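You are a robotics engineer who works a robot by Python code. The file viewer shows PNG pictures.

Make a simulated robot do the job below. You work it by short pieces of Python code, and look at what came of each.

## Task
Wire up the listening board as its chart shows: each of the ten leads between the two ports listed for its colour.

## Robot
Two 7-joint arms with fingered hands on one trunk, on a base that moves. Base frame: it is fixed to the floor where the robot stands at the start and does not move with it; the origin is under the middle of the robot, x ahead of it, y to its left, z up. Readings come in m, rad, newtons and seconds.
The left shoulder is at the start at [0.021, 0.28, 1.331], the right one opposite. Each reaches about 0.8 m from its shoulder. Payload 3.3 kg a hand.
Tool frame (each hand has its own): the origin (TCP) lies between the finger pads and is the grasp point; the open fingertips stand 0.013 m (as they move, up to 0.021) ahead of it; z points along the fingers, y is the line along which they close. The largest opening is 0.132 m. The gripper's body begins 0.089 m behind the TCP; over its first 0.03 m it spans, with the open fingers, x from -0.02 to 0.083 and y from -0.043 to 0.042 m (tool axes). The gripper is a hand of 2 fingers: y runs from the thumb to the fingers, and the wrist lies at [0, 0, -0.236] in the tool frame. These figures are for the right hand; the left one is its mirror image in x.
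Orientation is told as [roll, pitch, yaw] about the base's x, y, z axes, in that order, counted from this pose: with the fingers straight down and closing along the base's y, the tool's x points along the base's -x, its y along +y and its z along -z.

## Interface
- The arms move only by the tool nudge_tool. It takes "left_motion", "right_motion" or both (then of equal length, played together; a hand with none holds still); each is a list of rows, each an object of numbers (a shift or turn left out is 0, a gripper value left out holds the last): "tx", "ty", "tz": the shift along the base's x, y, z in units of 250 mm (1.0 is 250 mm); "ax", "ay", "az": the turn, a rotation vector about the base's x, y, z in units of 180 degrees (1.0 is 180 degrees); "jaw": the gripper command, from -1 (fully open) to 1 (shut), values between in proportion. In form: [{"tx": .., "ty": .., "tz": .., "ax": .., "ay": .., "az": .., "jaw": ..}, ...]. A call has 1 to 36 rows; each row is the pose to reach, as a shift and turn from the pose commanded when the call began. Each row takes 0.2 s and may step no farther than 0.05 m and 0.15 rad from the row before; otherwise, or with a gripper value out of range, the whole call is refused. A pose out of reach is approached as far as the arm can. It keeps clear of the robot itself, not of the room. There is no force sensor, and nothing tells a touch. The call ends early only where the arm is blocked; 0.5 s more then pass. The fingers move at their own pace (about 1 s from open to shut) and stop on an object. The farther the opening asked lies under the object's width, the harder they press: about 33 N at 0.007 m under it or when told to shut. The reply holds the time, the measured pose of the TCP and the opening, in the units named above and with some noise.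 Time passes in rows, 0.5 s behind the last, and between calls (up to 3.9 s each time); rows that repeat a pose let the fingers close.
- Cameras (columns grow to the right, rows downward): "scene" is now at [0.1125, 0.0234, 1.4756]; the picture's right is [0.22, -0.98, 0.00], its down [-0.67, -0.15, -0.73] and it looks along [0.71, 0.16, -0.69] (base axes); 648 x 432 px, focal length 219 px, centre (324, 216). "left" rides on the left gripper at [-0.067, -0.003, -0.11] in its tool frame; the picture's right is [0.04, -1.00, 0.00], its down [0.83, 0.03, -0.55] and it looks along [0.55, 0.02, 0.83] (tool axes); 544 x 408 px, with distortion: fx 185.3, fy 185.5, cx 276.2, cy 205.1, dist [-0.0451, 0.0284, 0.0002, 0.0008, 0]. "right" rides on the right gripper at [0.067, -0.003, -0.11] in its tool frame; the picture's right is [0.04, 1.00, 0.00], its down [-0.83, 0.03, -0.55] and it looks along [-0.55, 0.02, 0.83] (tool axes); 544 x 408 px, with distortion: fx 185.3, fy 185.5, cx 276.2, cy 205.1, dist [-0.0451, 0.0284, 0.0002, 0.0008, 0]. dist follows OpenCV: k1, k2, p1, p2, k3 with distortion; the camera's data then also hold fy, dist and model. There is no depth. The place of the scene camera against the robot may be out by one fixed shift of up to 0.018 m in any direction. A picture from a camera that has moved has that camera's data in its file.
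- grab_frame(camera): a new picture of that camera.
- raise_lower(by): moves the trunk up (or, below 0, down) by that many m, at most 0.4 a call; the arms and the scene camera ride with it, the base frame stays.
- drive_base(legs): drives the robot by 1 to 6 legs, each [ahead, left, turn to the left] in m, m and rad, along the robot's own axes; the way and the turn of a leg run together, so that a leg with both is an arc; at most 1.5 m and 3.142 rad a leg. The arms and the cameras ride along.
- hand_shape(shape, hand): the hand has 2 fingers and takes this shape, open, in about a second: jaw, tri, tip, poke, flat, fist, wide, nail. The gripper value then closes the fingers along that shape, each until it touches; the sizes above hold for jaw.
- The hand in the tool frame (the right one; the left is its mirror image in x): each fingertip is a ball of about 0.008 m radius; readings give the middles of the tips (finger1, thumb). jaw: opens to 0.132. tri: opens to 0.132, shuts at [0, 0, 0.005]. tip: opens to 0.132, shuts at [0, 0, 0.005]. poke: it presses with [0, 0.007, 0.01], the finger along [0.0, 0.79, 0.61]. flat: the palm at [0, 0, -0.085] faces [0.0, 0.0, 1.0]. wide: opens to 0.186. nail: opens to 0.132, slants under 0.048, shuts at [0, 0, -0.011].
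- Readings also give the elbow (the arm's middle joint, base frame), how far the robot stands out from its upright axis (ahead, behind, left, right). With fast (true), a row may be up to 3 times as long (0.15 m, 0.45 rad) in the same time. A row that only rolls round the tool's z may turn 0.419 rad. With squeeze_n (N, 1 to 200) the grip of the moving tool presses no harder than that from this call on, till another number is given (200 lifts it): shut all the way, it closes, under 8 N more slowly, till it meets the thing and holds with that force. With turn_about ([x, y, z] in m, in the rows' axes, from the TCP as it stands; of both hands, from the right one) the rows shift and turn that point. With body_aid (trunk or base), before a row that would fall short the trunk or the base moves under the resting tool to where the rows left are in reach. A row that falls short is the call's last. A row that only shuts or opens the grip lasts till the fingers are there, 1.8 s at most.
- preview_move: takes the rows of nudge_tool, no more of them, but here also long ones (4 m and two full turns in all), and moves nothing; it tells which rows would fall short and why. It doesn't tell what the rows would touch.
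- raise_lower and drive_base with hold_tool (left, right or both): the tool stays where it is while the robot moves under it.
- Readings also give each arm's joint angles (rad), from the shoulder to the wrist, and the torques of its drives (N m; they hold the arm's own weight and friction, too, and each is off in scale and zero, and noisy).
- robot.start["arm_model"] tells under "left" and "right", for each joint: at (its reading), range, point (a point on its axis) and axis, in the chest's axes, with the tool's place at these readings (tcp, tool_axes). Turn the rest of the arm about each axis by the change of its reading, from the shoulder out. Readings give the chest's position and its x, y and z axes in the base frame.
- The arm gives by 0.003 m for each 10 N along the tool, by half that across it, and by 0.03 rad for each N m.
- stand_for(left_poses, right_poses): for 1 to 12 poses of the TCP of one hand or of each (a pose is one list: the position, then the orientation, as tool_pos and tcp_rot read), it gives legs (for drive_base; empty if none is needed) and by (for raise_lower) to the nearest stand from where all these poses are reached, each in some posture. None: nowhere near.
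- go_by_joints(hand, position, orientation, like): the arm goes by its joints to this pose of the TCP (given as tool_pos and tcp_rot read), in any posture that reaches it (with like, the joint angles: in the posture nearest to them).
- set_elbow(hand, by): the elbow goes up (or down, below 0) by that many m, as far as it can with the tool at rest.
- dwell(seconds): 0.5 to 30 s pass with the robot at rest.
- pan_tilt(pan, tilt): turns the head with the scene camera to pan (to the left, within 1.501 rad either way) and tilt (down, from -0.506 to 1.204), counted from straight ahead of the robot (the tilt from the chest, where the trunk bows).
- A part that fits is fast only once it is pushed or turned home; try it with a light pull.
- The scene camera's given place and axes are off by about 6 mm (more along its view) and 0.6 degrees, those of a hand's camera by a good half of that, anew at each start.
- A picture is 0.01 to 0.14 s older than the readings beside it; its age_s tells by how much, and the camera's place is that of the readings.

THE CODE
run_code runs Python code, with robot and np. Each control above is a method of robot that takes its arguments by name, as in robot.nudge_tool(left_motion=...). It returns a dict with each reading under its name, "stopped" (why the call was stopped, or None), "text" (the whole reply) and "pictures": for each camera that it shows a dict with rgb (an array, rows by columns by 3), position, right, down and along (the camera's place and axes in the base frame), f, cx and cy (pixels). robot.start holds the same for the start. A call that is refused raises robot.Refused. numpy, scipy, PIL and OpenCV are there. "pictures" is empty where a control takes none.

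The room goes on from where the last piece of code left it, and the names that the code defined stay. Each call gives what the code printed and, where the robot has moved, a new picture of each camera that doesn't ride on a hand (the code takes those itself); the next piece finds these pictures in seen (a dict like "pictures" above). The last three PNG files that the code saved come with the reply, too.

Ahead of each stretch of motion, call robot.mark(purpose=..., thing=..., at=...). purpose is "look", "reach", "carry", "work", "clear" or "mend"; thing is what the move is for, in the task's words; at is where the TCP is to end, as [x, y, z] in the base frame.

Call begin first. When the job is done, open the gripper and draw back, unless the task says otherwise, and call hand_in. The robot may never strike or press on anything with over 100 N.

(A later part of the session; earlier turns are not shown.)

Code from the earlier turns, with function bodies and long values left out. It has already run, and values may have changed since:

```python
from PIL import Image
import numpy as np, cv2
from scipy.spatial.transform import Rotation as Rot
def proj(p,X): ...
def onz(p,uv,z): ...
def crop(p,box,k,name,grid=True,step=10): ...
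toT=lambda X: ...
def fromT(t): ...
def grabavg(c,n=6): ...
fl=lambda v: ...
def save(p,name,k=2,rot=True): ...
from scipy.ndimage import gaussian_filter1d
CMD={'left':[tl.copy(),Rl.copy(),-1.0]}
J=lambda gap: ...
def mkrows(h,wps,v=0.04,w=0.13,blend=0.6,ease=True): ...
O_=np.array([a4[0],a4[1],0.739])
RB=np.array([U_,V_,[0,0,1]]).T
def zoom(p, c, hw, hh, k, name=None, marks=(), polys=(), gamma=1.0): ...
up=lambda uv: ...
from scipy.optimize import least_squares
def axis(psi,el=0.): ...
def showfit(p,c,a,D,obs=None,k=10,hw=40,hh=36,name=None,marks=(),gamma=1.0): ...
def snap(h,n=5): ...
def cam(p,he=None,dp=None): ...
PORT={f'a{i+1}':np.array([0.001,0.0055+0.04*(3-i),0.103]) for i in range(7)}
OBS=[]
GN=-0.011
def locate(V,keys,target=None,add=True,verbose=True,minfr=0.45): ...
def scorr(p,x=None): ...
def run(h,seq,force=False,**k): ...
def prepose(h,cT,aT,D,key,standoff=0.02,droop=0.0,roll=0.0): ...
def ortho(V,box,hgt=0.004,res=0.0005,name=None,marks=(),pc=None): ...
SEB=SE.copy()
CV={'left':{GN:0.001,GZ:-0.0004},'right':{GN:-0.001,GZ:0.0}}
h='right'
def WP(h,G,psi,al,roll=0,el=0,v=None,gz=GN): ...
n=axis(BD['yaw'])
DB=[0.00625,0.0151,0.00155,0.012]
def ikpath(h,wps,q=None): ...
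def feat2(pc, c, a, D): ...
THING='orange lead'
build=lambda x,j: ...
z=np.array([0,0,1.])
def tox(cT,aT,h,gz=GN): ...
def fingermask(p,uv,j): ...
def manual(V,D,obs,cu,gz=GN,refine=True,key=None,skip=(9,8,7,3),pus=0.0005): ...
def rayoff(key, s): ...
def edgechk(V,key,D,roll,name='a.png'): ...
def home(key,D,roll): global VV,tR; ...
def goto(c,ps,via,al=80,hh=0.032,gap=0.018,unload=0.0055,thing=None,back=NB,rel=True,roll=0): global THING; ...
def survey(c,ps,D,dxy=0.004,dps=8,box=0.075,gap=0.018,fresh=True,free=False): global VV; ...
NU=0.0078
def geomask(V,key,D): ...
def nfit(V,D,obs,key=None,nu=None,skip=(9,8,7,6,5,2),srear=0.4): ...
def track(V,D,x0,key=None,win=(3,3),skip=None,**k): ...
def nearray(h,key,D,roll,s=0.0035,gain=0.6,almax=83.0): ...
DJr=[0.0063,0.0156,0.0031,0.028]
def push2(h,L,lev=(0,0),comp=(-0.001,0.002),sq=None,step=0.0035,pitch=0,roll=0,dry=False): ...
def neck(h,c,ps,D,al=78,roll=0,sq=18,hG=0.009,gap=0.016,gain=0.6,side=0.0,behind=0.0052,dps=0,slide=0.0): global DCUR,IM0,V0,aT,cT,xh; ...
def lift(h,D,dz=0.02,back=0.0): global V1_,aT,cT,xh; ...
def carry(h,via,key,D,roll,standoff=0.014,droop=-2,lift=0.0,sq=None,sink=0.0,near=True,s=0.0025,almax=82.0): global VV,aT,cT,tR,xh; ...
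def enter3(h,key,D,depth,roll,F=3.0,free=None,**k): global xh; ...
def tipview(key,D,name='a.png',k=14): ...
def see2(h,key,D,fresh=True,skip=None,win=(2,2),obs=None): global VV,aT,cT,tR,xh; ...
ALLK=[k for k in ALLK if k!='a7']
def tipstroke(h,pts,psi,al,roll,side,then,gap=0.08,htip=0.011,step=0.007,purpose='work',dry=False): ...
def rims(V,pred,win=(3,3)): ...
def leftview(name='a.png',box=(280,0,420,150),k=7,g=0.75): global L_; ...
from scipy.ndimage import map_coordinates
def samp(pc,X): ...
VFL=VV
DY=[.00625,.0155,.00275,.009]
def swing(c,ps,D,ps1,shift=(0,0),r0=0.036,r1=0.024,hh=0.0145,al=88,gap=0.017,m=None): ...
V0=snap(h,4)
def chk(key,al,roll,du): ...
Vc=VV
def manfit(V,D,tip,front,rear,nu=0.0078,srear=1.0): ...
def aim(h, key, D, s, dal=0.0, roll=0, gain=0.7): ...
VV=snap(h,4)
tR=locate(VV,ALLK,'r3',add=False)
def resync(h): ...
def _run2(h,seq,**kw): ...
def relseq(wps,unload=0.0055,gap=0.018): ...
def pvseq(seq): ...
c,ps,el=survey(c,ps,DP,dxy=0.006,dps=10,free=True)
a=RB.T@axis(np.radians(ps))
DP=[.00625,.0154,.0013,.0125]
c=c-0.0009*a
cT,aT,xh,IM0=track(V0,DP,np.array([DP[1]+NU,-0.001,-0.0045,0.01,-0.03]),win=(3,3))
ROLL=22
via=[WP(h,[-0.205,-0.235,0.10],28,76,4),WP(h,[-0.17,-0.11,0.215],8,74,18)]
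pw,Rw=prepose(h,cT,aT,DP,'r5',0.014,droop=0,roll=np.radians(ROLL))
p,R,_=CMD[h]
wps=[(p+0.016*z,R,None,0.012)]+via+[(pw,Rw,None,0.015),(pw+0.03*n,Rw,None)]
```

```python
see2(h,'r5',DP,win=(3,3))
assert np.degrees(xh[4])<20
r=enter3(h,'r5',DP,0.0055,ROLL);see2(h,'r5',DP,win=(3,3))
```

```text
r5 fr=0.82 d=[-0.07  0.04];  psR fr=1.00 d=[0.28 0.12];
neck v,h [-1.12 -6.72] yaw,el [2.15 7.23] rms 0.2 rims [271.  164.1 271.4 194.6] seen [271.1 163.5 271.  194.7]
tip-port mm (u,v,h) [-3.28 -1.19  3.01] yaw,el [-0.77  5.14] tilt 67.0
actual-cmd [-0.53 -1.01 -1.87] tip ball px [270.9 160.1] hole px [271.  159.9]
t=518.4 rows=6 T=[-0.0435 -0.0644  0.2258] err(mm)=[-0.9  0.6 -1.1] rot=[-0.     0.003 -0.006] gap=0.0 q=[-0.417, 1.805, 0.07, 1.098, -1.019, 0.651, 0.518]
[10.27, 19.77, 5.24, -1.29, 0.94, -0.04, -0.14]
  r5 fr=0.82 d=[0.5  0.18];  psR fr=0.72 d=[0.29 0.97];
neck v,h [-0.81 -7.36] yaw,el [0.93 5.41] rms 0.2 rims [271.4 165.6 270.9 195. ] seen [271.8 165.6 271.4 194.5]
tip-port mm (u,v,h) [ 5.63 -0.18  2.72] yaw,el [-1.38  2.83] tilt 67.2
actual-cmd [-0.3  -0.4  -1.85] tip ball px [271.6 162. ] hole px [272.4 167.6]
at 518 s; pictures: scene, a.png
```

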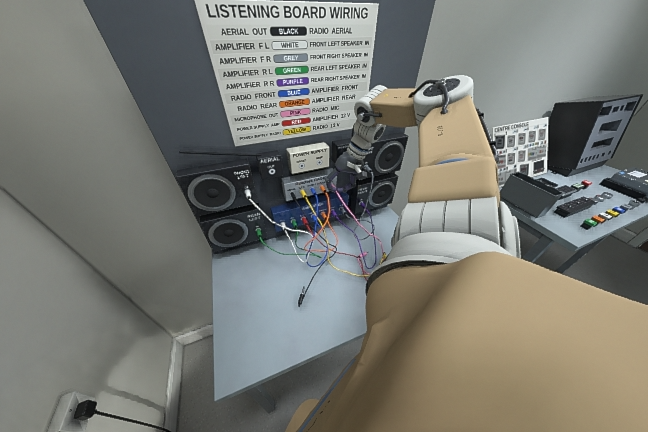

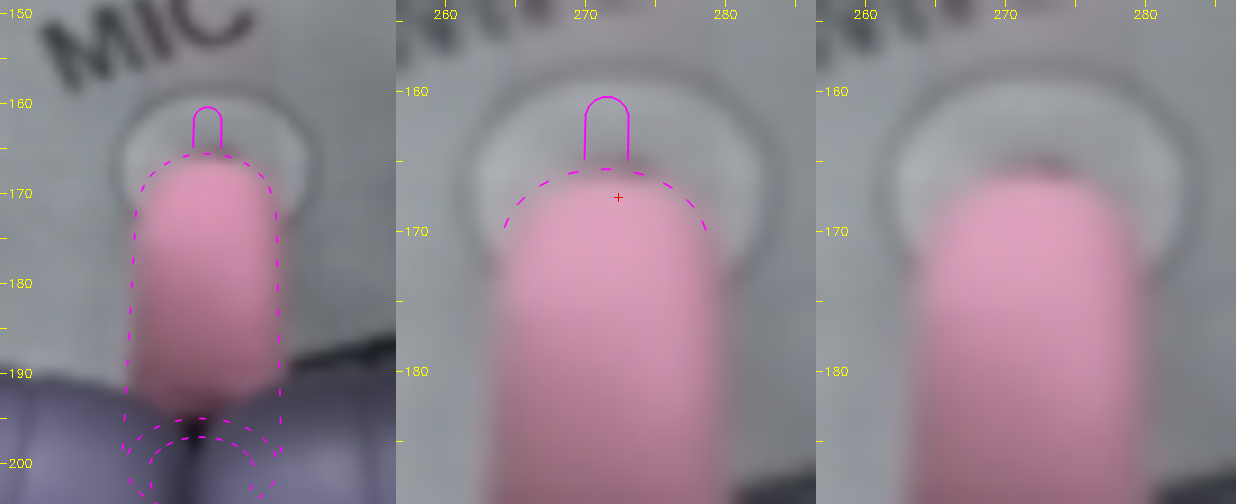

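```python
DCUR=DP
r=push2(h,0.0125,lev=(-0.0004,0),comp=(-0.0005,0.0012),sq=24,pitch=4,roll=ROLL,step=0.003)
if r is not None: home('r5',DP,ROLL)
```

```text
t=519.7 rows=5 T=[-0.0397 -0.0655  0.2236] err(mm)=[-9.8  0.2 -4.5] rot=[0.003 0.012 0.001] gap=0.0 q=[-0.284, 1.735, 0.047, 1.129, -1.059, 0.532, 0.489]
[14.51, 27.83, 9.81, -4.24, 4.31, -2.37, -0.06]
  r5 fr=0.85 d=[ 1.48 -1.11];  psR fr=0.68 d=[ 1.11 -0.18];
actual-cmd [-9.14 -1.46 -3.81]
home pred [270.03 166.87 269.48 191.81] seen [168.5 192.9] gap mm by front, rear rim [2.3 1.1]
at 520 s; pictures: scene, a.png
```

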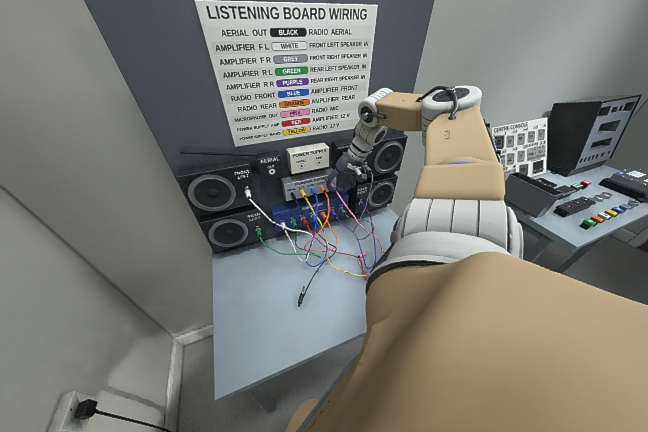

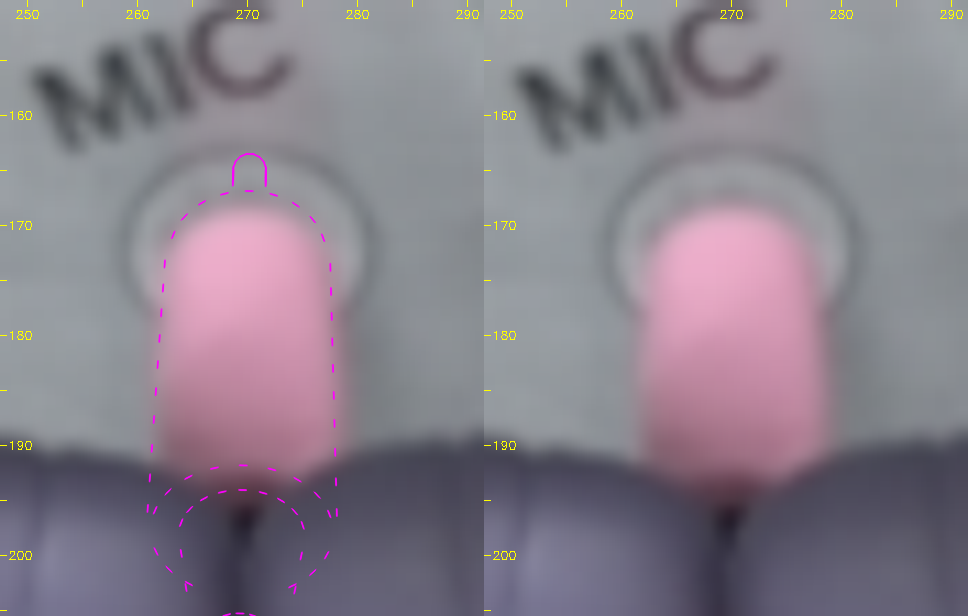

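```python
def seatfit(V,key,D,obs,roll):
    pc=cam(V);P=fromT(PORT[key]);Rr=Rot.from_rotvec(n*np.radians(roll)).as_matrix();upv=Rr@z;lf=np.cross(upv,n)
    def bl(x):
        a=n+x[1]*upv+x[2]*lf;a/=np.linalg.norm(a);return P+0.003*n-(0.003+x[0]+D[1])*a,a
    s=least_squares(lambda x:(feat2(pc,*bl(x),D)-obs)/[1,0.3,0.5,0.3],[0.002,0,0],x_scale=[1e-3,.02,.02],jac='3-point');cc,a=bl(s.x)
    print('gap mm',round(s.x[0]*1e3,1),'nose up deg',np.degrees(s.x[1]).round(1),'nose left',np.degrees(s.x[2]).round(1),'res',s.fun.round(1))
    t,R=tR;print('shoulder in tool frame',(R.T@(cc-D[1]*a-t)*1e3).round(1));return showfit(pc,cc,a,D,k=11,hw=18,hh=28,gamma=1.0)
ims=[seatfit(VV,'r5',DP,np.array([269.7,y0,269.8,y1]),ROLL) for y0,y1 in[(168.6,192.9),(169.1,193.8)]]
Image.fromarray(np.hstack(ims+[zoom(VV,(270,190),22,28,11,gamma=0.6)])).save('a.png');save(VV,'b.png',2)
```

```text
gap mm 3.0 nose up deg -2.4 nose left 0.4 res [ 0.3  0.  -0.  -0. ]
shoulder in tool frame [-6.7 -0.  -3.3]
gap mm 3.7 nose up deg -2.0 nose left 0.4 res [ 0.3  0.  -0.  -0. ]
shoulder in tool frame [-6.1 -0.  -3.2]
at 520 s; pictures: a.png, b.png
```

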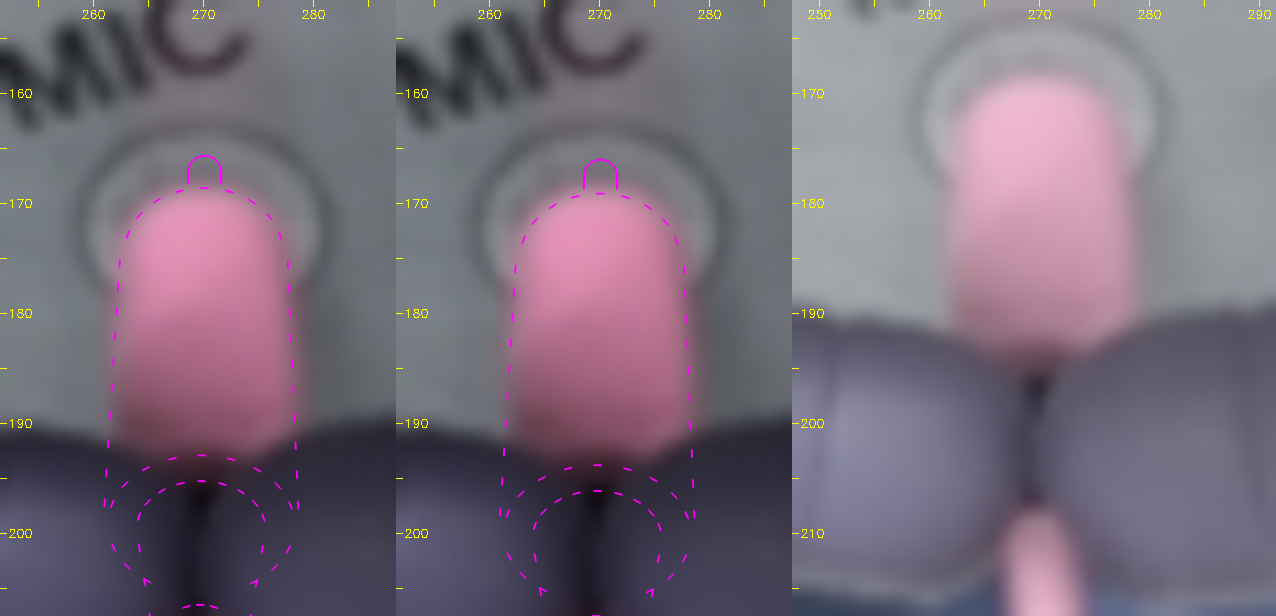

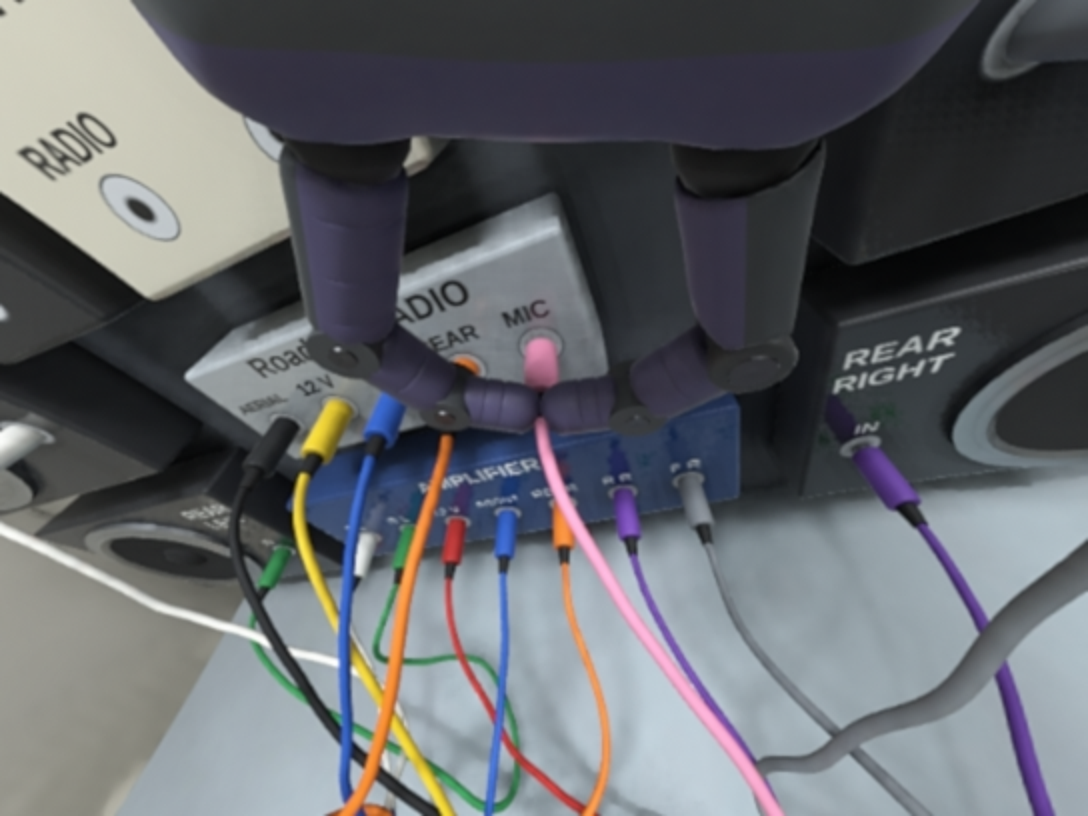

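```python
p0,R0g,_=CMD[h];dn=Rot.from_rotvec(n*np.radians(ROLL)).as_matrix()@z;robot.mark(purpose='work',thing=THING,at=fl(p0-0.002*dn))
r=run(h,[(p0-0.001*dn,R0g,1.0),(p0-0.0022*dn,R0g,1.0)]);print(r[h+'_joint torques']);home('r5',DP,ROLL)
```

```text
t=520.4 rows=2 T=[-0.0338 -0.0659  0.2231] err(mm)=[-3.9 -1.  -2.9] rot=[0.002 0.006 0.   ] gap=0.0 q=[-0.311, 1.742, 0.056, 1.126, -1.035, 0.541, 0.501]
[12.93, 24.85, 7.79, -2.86, 2.84, -1.53, -0.16]
  r5 fr=0.82 d=[ 0.53 -0.15];  psR fr=1.00 d=[0.87 0.07];
actual-cmd [-3.78 -1.1  -3.22]
home pred [270.65 169.06 270.13 195.21] seen [167.6 193.7] gap mm by front, rear rim [-2.  -1.5]
at 520 s; pictures: scene, a.png
```

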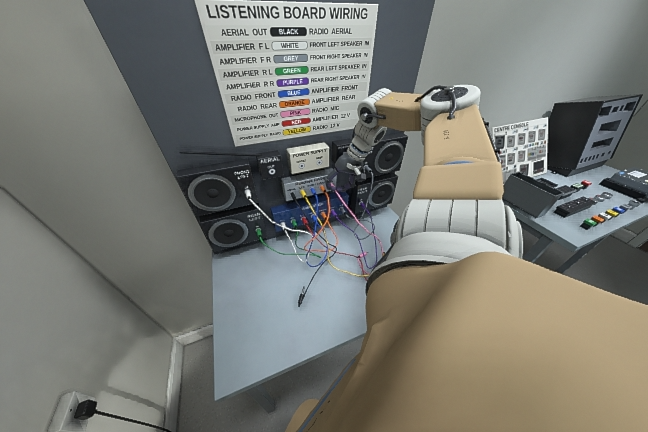

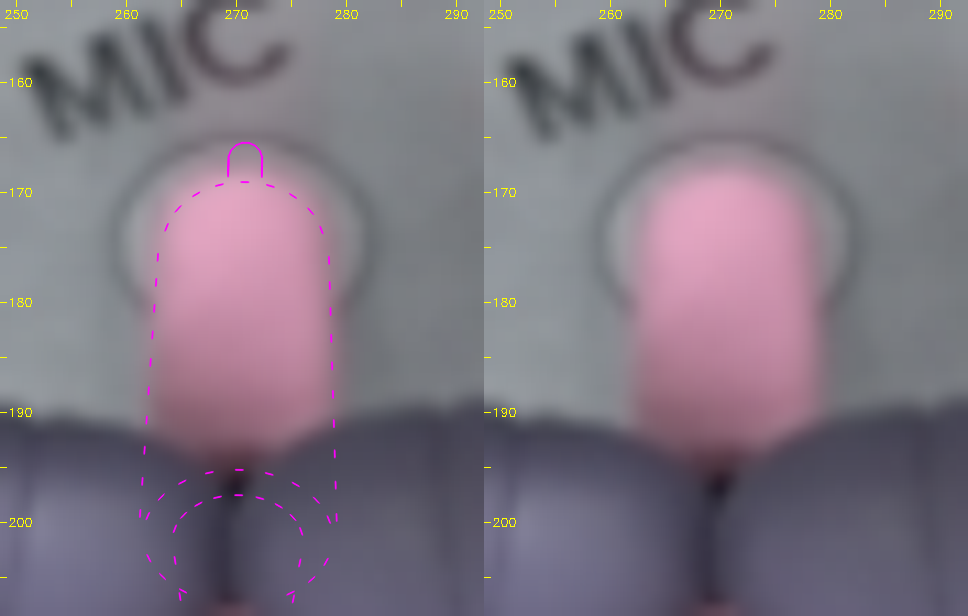

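```python
ALLK.remove('r5')
S=scorr(grabavg('scene',12),SEB);crop(S,(280,200,400,315),9,'a.png')
leftview('b.png',box=(290,0,400,100),k=9,g=0.75)
```

```text
at 520 s; pictures: a.png, b.png
```

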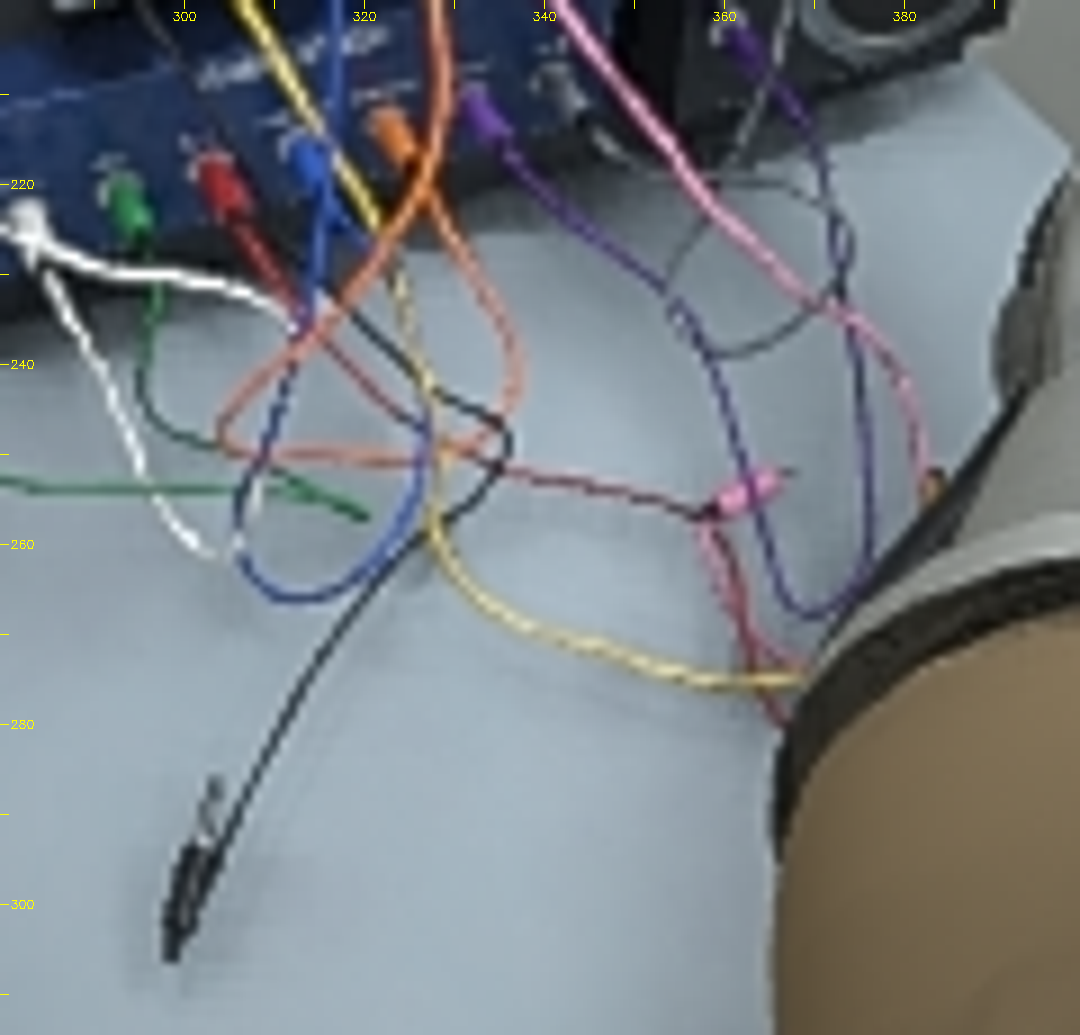

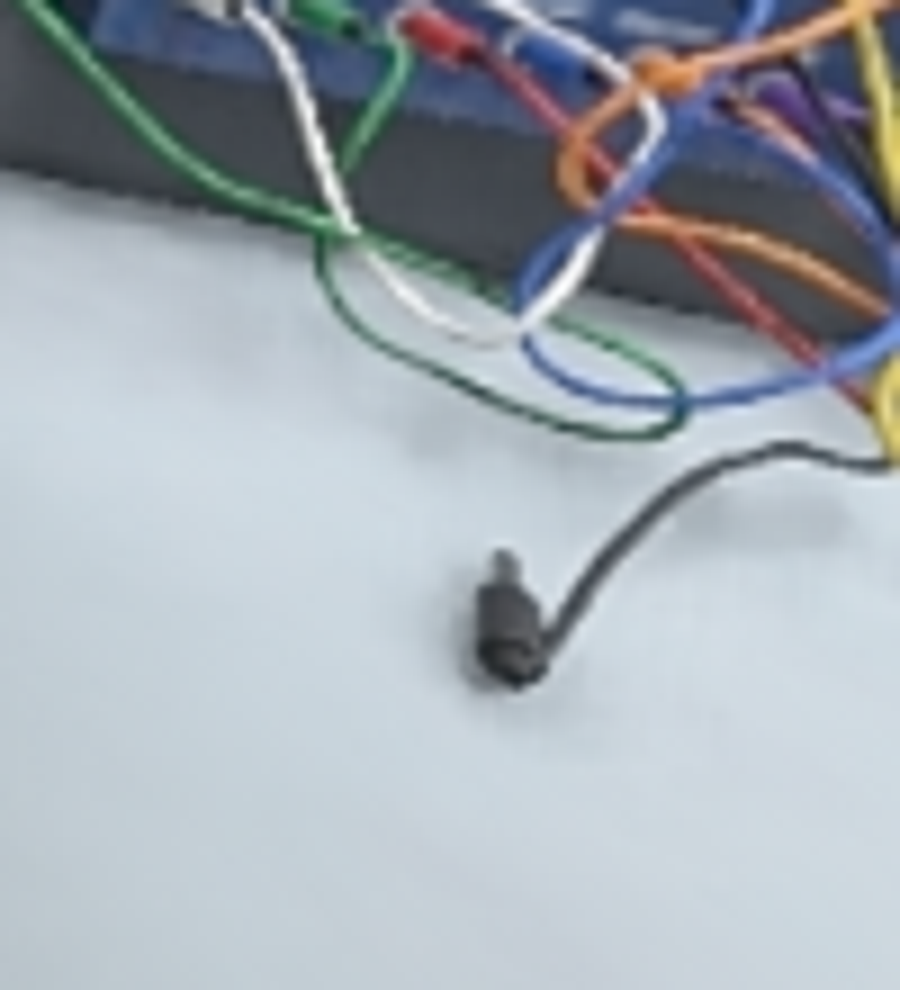

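```python
w=WP(h,[-0.10,-0.10,0.255],4,74,14)
seq=relseq([w],0.005);assert pvseq(seq)
robot.mark(purpose='clear',thing=THING,at=fl(w[0]));r=run(h,seq)
VV=snap(h,12);tR=locate(VV,ALLK,None,add=False);pc=cam(VV);save(VV,'b.png',2)
ims=[showfit(pc,fromT(PORT[k])-D[1]*n,n,D,k=10,hw=20,hh=24,gamma=0.9) for k,D in[('r1',DJr),('r2',DY),('r3',DB),('r4',DB),('r5',DP),('RR',DJr)]]
Image.fromarray(np.vstack([np.hstack(ims[:3]),np.hstack(ims[3:])])).save('a.png')
```

```text
8 every row is in reach
t=523.2 rows=8 T=[-0.0967 -0.0965  0.2431] err(mm)=[ 0.4  0.7 -1.6] rot=[0.002 0.002 0.001] gap=0.0185 q=[0.84, 1.916, -0.97, 1.632, -1.063, 0.305, 0.571]
  aer fr=1.00 d=[ 0.92 -0.87];
at 523 s; pictures: scene, b.png, a.png
```

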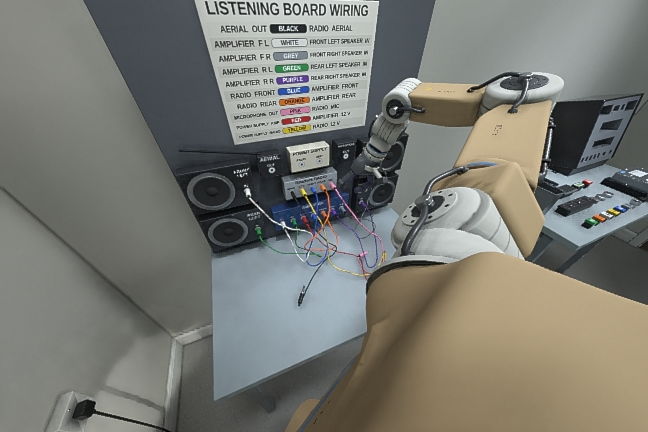

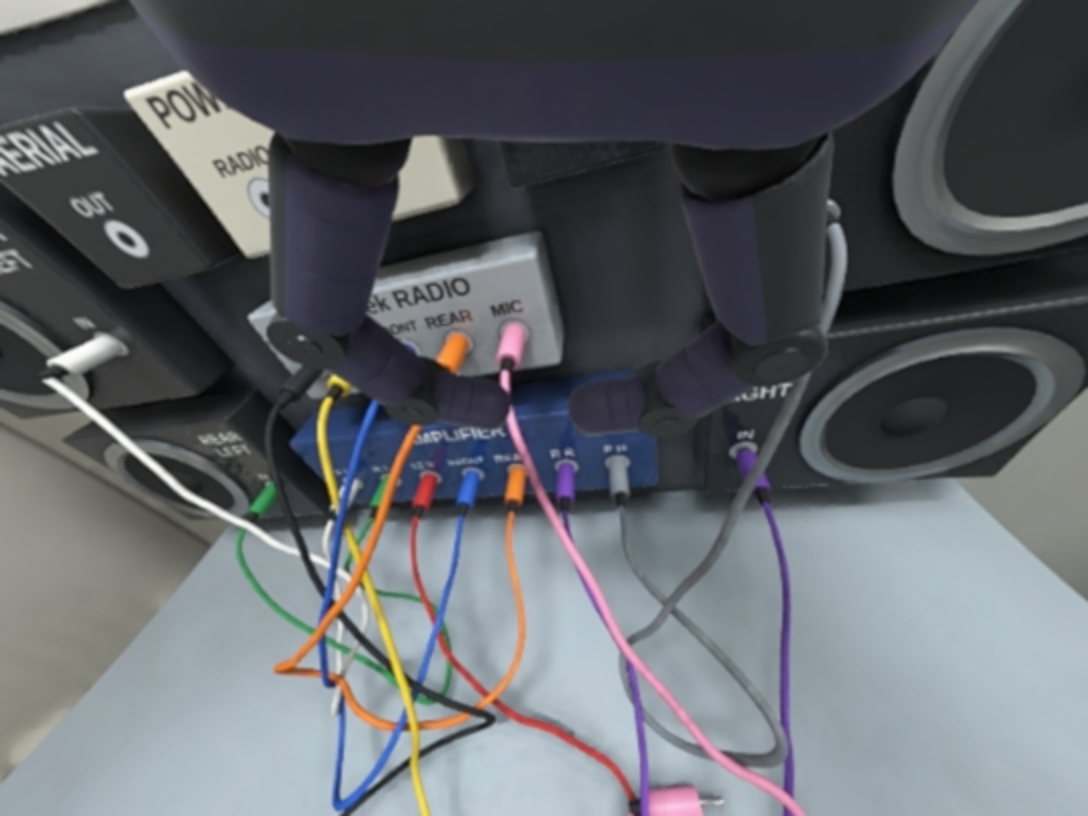

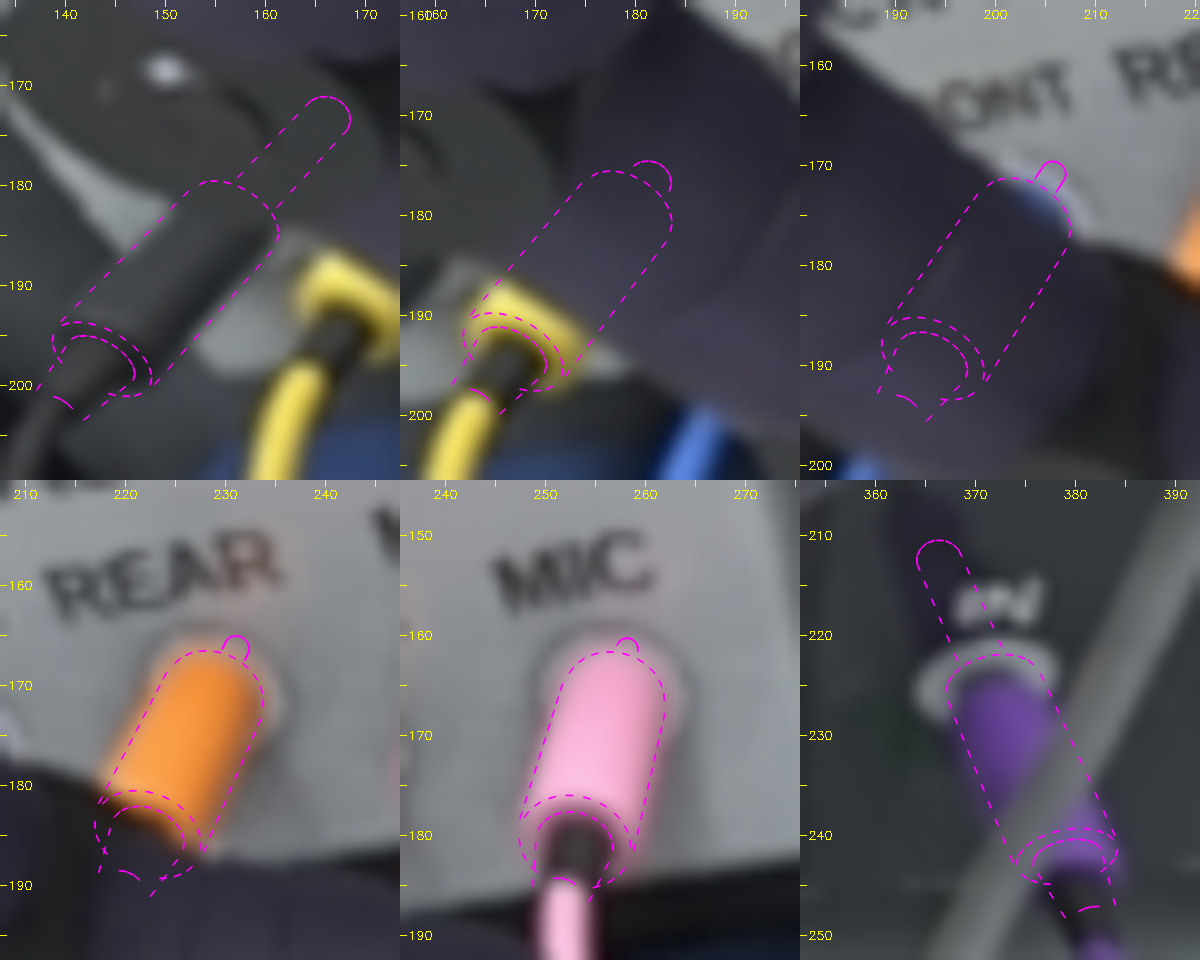

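```python
def seatview(V,k,D,gaps=(0,),kk=10,hw=22,hh=24,g=0.7):
    pc=cam(V);P=fromT(PORT[k])
    return [showfit(pc,P-(D[1]+x)*n,n,D,k=kk,hw=hw,hh=hh,gamma=g) for x in gaps]+[zoom(V,up(proj(pc,P-(D[1]-0.008)*n)),hw,hh,kk,gamma=g)]
Image.fromarray(np.vstack([np.hstack(seatview(VV,'RR',DJr,(0,0.003))),np.hstack(seatview(Vc,'RR',DJr,(0,0.003)))])).save('a.png')
Image.fromarray(np.hstack(seatview(VV,'FR',DJr,(0,),hw=30,hh=34))).save('b.png')
```

```text
at 523 s; pictures: a.png, b.png
```

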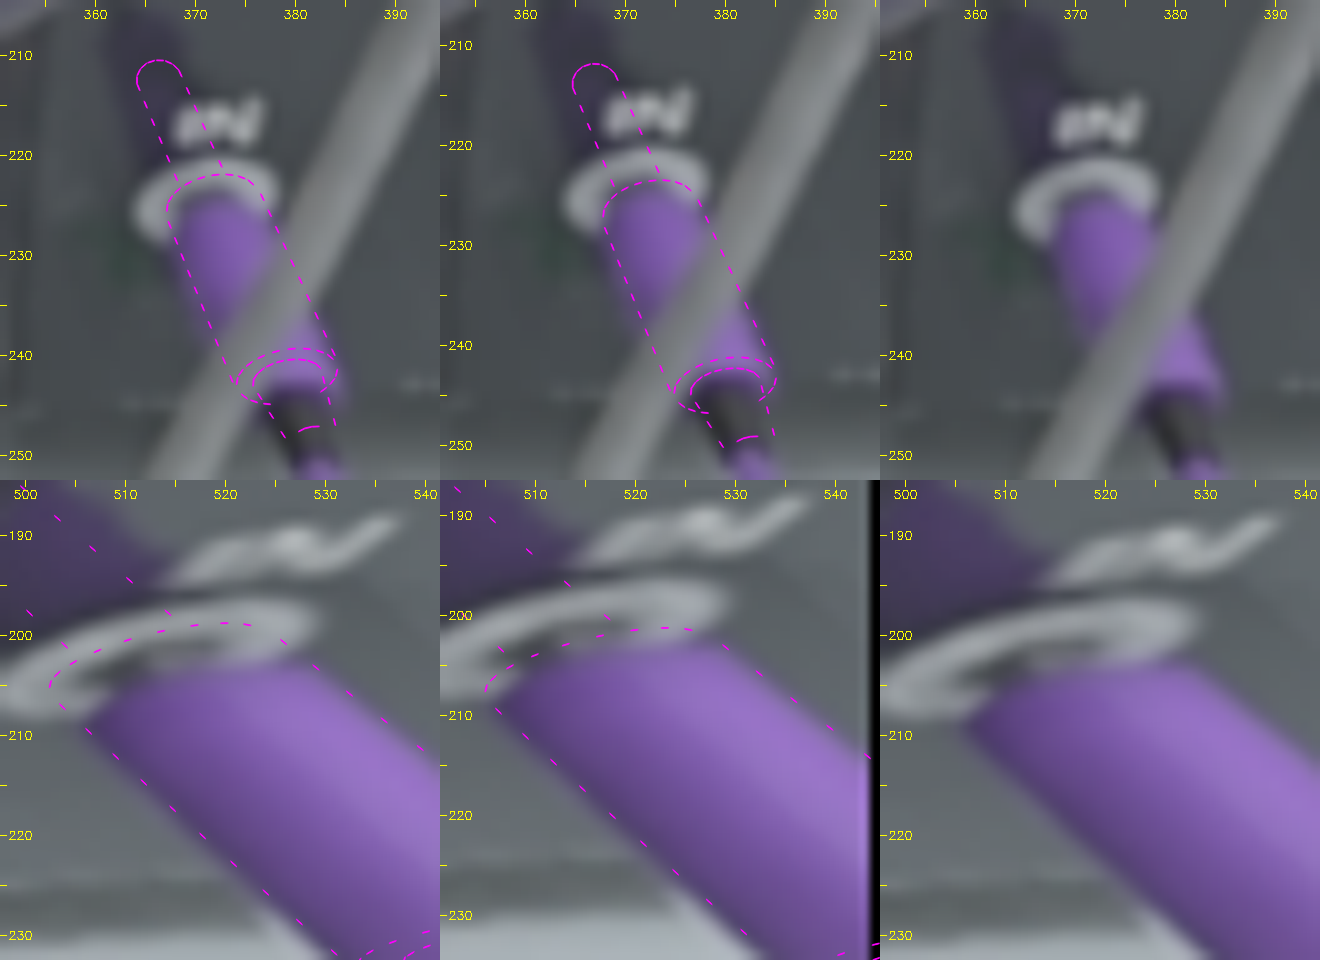

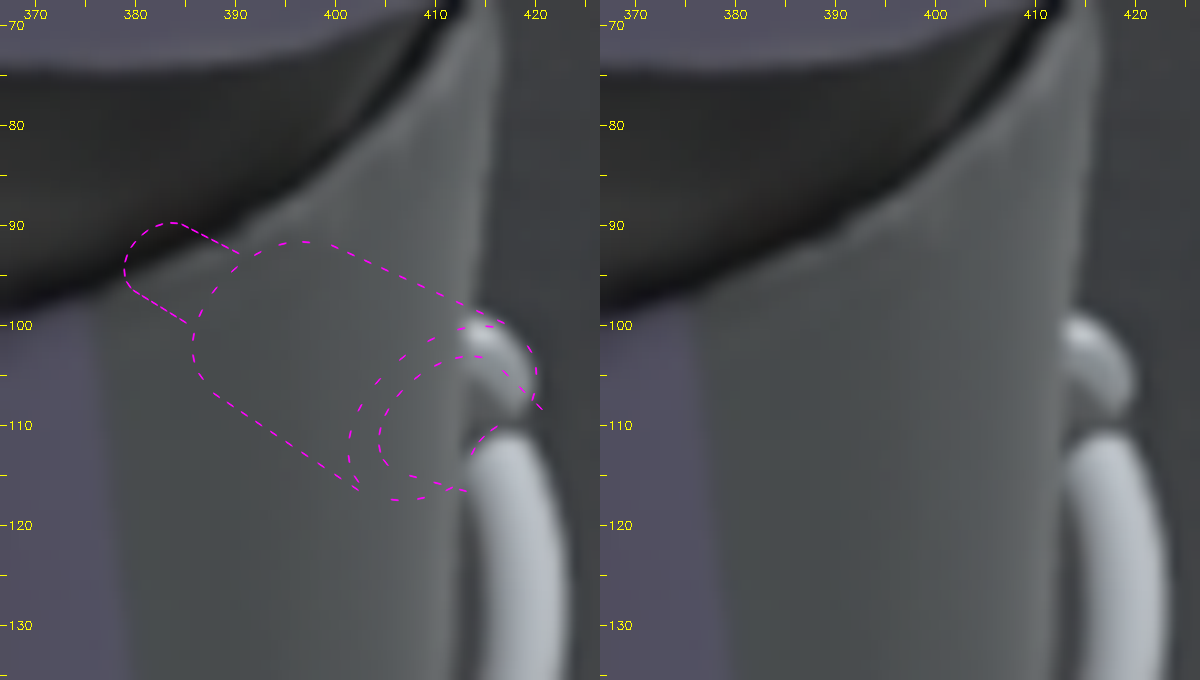

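```python
Vs=[];
for o in OBS:
    if not any(o[0] is v for v in Vs):Vs.append(o[0])
Vs=[v for v in Vs if v['hand']=='right'][-9:]
for v in Vs:print(toT(v['tool'][0]).round(3),up(proj(cam(v),fromT(PORT['RR']))).round(0),up(proj(cam(v),fromT(PORT['FR']))).round(0))
sel=[v for v in Vs if abs(toT(v['tool'][0])[2]-0.2678)<0.003]+[VFL]
Image.fromarray(np.vstack([np.hstack(seatview(v,'RR',DJr,(0,0.004),hw=20,hh=22)) for v in sel[:1]])).save('a.png')
```

```text
[-0.076 -0.075  0.1  ] [436.  93.] [ 30515. -88429.]
[-0.077 -0.116  0.101] [373. 122.] [ 1000. -3617.]
[-0.076 -0.206  0.101] [275. 151.] [ 388. -601.]
[-0.076 -0.206  0.268] [269. 242.] [271. 150.]
[-0.08   0.076  0.228] [547. 193.] [1801. -498.]
[-0.059  0.039  0.226] [544. 194.] [1719. -603.]
[-0.061  0.004  0.225] [508. 200.] [1642. -564.]
[-0.06  -0.032  0.229] [455. 200.] [649. -70.]
[-0.063 -0.068  0.228] [416. 207.] [469.  21.]
at 523 s; pictures: a.png
```

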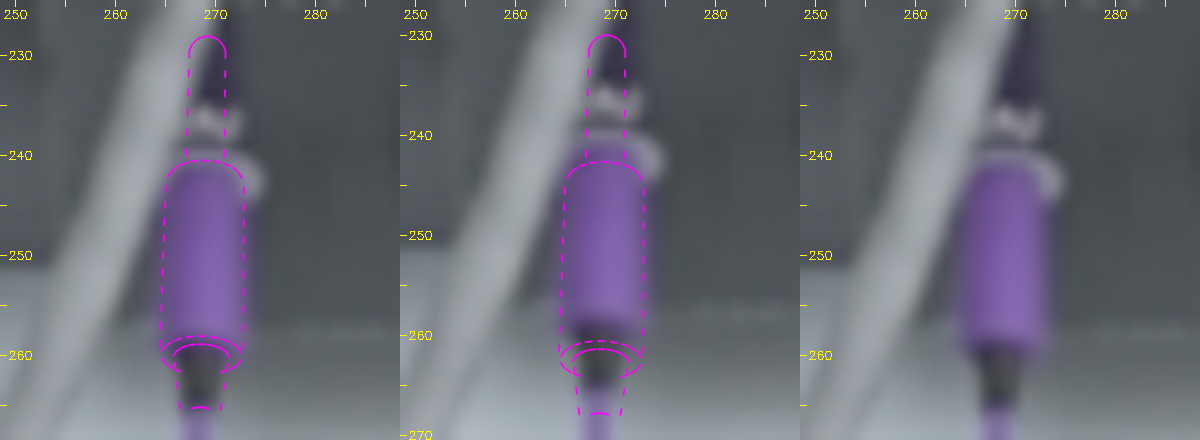

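```python
wps=[WP(h,[-0.17,-0.115,0.23],0,76,10),WP(h,[-0.235,-0.135,0.17],0,84,5)]
seq=mkrows(h,wps);assert pvseq(seq)
THING='yellow lead';robot.mark(purpose='look',thing=THING,at=fl(wps[-1][0]));r=run(h,seq)
VV=snap(h,8);save(VV,'b.png',2);ortho(VV,(-0.44,-0.06,-0.36,0.04),hgt=0.005,res=0.0004,name='a.png');
```

```text
6 every row is in reach
t=524.8 rows=6 T=[-0.2353 -0.1327  0.1584] err(mm)=[-1.4  1.4 -0.7] rot=[0.002 0.002 0.002] gap=0.0185 q=[0.895, 2.094, -1.422, 2.066, -0.869, 0.07, 0.738]
at 525 s; pictures: scene, b.png, a.png
```

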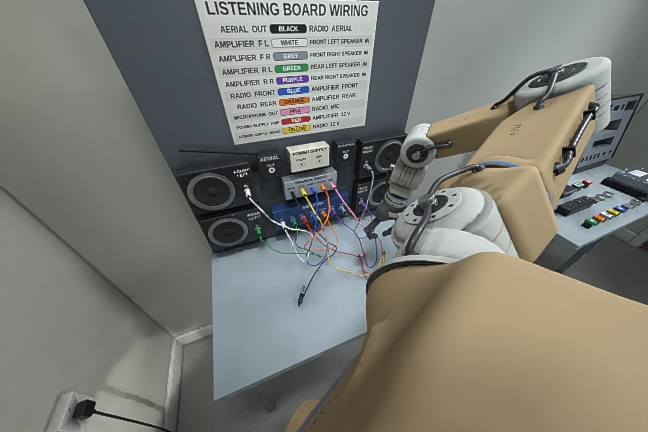

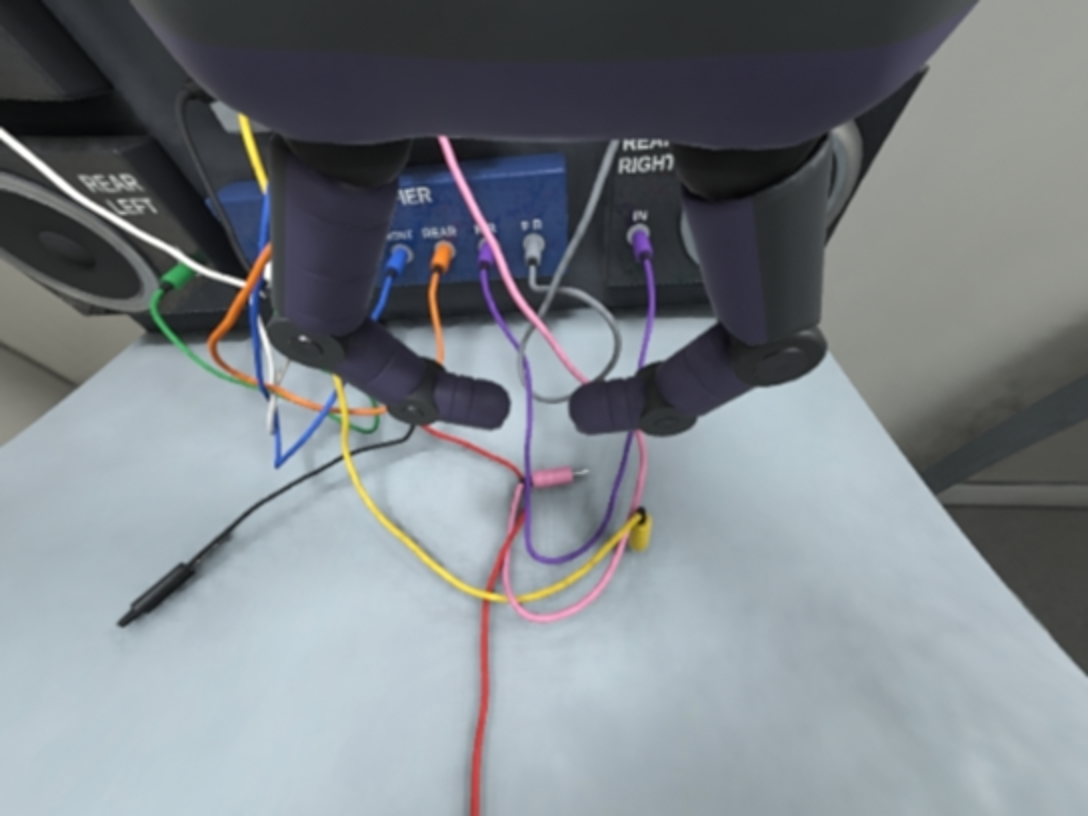

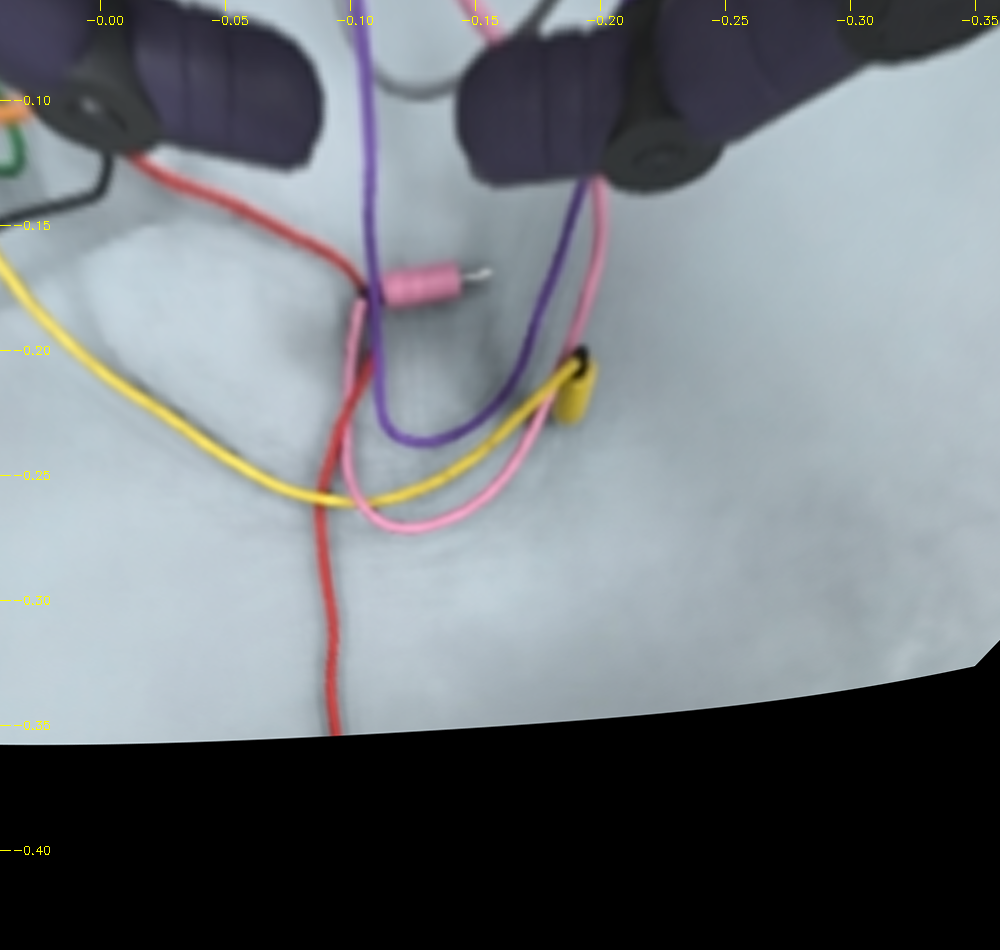

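```python
S=scorr(grabavg('scene',12),SEB);crop(S,(310,225,400,295),11,'a.png')
def csamp(pc,X,col):
    uv=np.array([proj(pc,x) for x in X]);I=np.stack([map_coordinates(pc['rgb'][...,k].astype(float),[uv[:,1],uv[:,0]],order=1) for k in range(3)],1)
    col=np.array(col,float);col-=col.mean();col/=np.linalg.norm(col);return (I-I.mean(1,keepdims=True))@col
def tri(V,pts,pc2,col,hs=np.arange(-0.004,0.08,0.0005)):
    pc=cam(V);out=[]
    for x,y in pts:
        uv=up(np.array([x/2-0.25,y/2-0.25]));X=np.array([onz(pc,uv,O_[2]+hh) for hh in hs]);g=csamp(pc2,X,col);k=np.argmax(gaussian_filter1d(g,2))
        print((x,y),toT(X[k]).round(4),round(g[k]));out.append(toT(X[k]))
    return np.array(out)
YEL=(230,200,60);PNK=(230,120,170);RED=(200,30,30);PUR=(110,50,170)
tri(VV,[(352,470),(375,512),(400,537),(425,559),(450,580),(470,592),(545,591),(590,562)],S,YEL)
tri(VV,[(487,600),(485,680),(480,740)],S,RED,np.arange(-0.01,0.03,0.0005));
```

```text
(352, 470) [-0.1901  0.0101  0.044 ] 20
(375, 512) [-0.215  -0.0093  0.0305] 28
(400, 537) [-0.23   -0.0296  0.0255] 21
(425, 559) [-0.2596 -0.0715  0.0795] 10
(450, 580) [-0.254  -0.0665  0.0185] 23
(470, 592) [-0.2611 -0.081   0.021 ] 33
(545, 591) [-0.2702 -0.1299  0.0695] 39
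(590, 562) [-0.2513 -0.1525  0.0525] 36
(487, 600) [-0.2636 -0.0903  0.013 ] 30
(485, 680) [-0.3035 -0.0937  0.0105] 19
(480, 740) [-0.327  -0.0981  0.0295] 22
at 525 s; pictures: a.png
```

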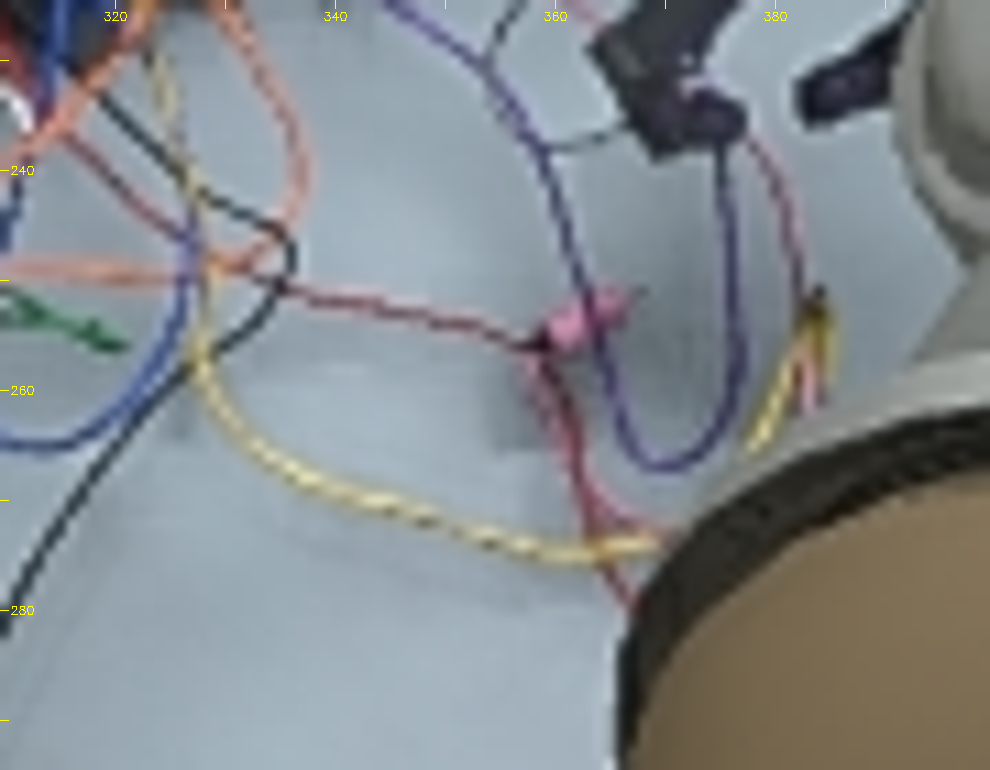

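```python
def ridge(V,pts,col,w=4):
    # refine hand-picture points (2x picture coordinates) to the cord's middle, densely
    pc=cam(V);pts=np.array(pts,float)/2-0.25;out=[]
    for A,B in zip(pts[:-1],pts[1:]):
        d=(B-A)/np.linalg.norm(B-A);nr=np.array([-d[1],d[0]])
        for s in np.linspace(0,1,4)[:-1]:
            P=A+(B-A)*s;ts=np.arange(-w,w+.01,0.2);uv=np.array([up(P+t*nr) for t in ts])
            I=np.stack([map_coordinates(pc['rgb'][...,k].astype(float),[uv[:,1],uv[:,0]],order=1) for k in range(3)],1)
            if col is None:g=-I.mean(1)
            else:
                cc=np.array(col,float);cc-=cc.mean();g=(I-I.mean(1,keepdims=True))@cc
            g=np.maximum(g-(g.max()+g.min())/2,0);out.append(up(P+nr*(g@ts)/g.sum()))
    return out
def tri2(V,uvs,pc2,col,hs):
    pc=cam(V);out=[]
    for uv in uvs:
        X=np.array([onz(pc,uv,O_[2]+hh) for hh in hs]);g=-samp(pc2,X) if col is None else csamp(pc2,X,col)
        g=np.maximum(g-(0.6*g.max()+0.4*g.min()),0);out.append(toT((g@X)/g.sum()))
    return np.array(out)
Y=tri2(VV,ridge(VV,[(375,512),(400,537),(425,559),(450,580),(470,592)],YEL),S,YEL,np.arange(0.0,0.045,0.0005));print(Y.round(4))
print(tri2(VV,ridge(VV,[(135,613),(160,592),(182,573)],None,w=7),S,None,np.arange(-0.012,0.03,0.0005)).round(4))
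```

```text
[[-0.2139 -0.0089  0.0291]
 [-0.2194 -0.0156  0.0275]
 [-0.2242 -0.0227  0.0259]
 [-0.2287 -0.0297  0.0245]
 [-0.233  -0.0362  0.0233]
 [-0.2371 -0.0419  0.0209]
 [-0.2418 -0.0484  0.0206]
 [-0.2456 -0.0542  0.0189]
 [-0.2491 -0.0601  0.0171]
 [-0.2525 -0.0661  0.0161]
 [-0.2549 -0.0705  0.0155]
 [-0.257  -0.075   0.0147]]
[[-0.2758  0.1468  0.0066]
 [-0.2721  0.1448  0.0059]
 [-0.2679  0.1447  0.0031]
 [-0.2636  0.1419  0.0036]
 [-0.2598  0.1394  0.0036]
 [-0.2561  0.1366  0.0033]]
at 525 s; pictures: none, as the robot has not moved
```

```python
psb=59;a=RB.T@axis(np.radians(psb));l=np.array([-a[1],a[0],0]);cb=np.array([-0.2475,-0.0572,0.019]);G=cb-CV[h][GN]*l;G[2]=0.0225
w=WP(h,G,psb,79);pg,R=w[0],w[1];j=J(0.018)
wps=[WP(h,[-0.25,-0.085,0.10],40,81,2),(pg+0.025*z,R,j,0.025)];ikpath(h,wps+[w])
seq=mkrows(h,wps)+[(pg+0.013*z,R,j),(pg+0.004*z,R,j),(pg,R,j)];assert pvseq(seq)
robot.mark(purpose='reach',thing=THING,at=fl(pg));r=run(h,seq)
VV=snap(h,4);save(VV,'b.png',2);print(toT(VV['tool'][0]+VV['tool'][1][:,2]*GN))
```

```text
[-0.249 -0.084  0.089] [ 0.81  1.89 -1.57  2.08 -0.64 -0.12  0.12] margin 0.44 elbow [-0.38 -0.23  0.53]
[-0.247 -0.055  0.037] [ 0.73  1.71 -1.63  1.97 -0.47 -0.18 -0.21] margin 0.54 elbow [-0.34 -0.21  0.5 ]
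[-0.247 -0.055  0.012] [ 0.66  1.64 -1.64  1.9  -0.39 -0.18 -0.23] margin 0.61 elbow [-0.33 -0.2   0.48]
13 every row is in reach
t=527.8 rows=13 T=[-0.2478 -0.0569  0.0117] err(mm)=[-0.6 -2.1 -0. ] rot=[ 0.003 -0.001  0.003] gap=0.0185 q=[0.719, 1.655, -1.712, 1.911, -0.382, -0.182, -0.237]
[-0.2491 -0.0587  0.0228]
at 528 s; pictures: scene, b.png
```

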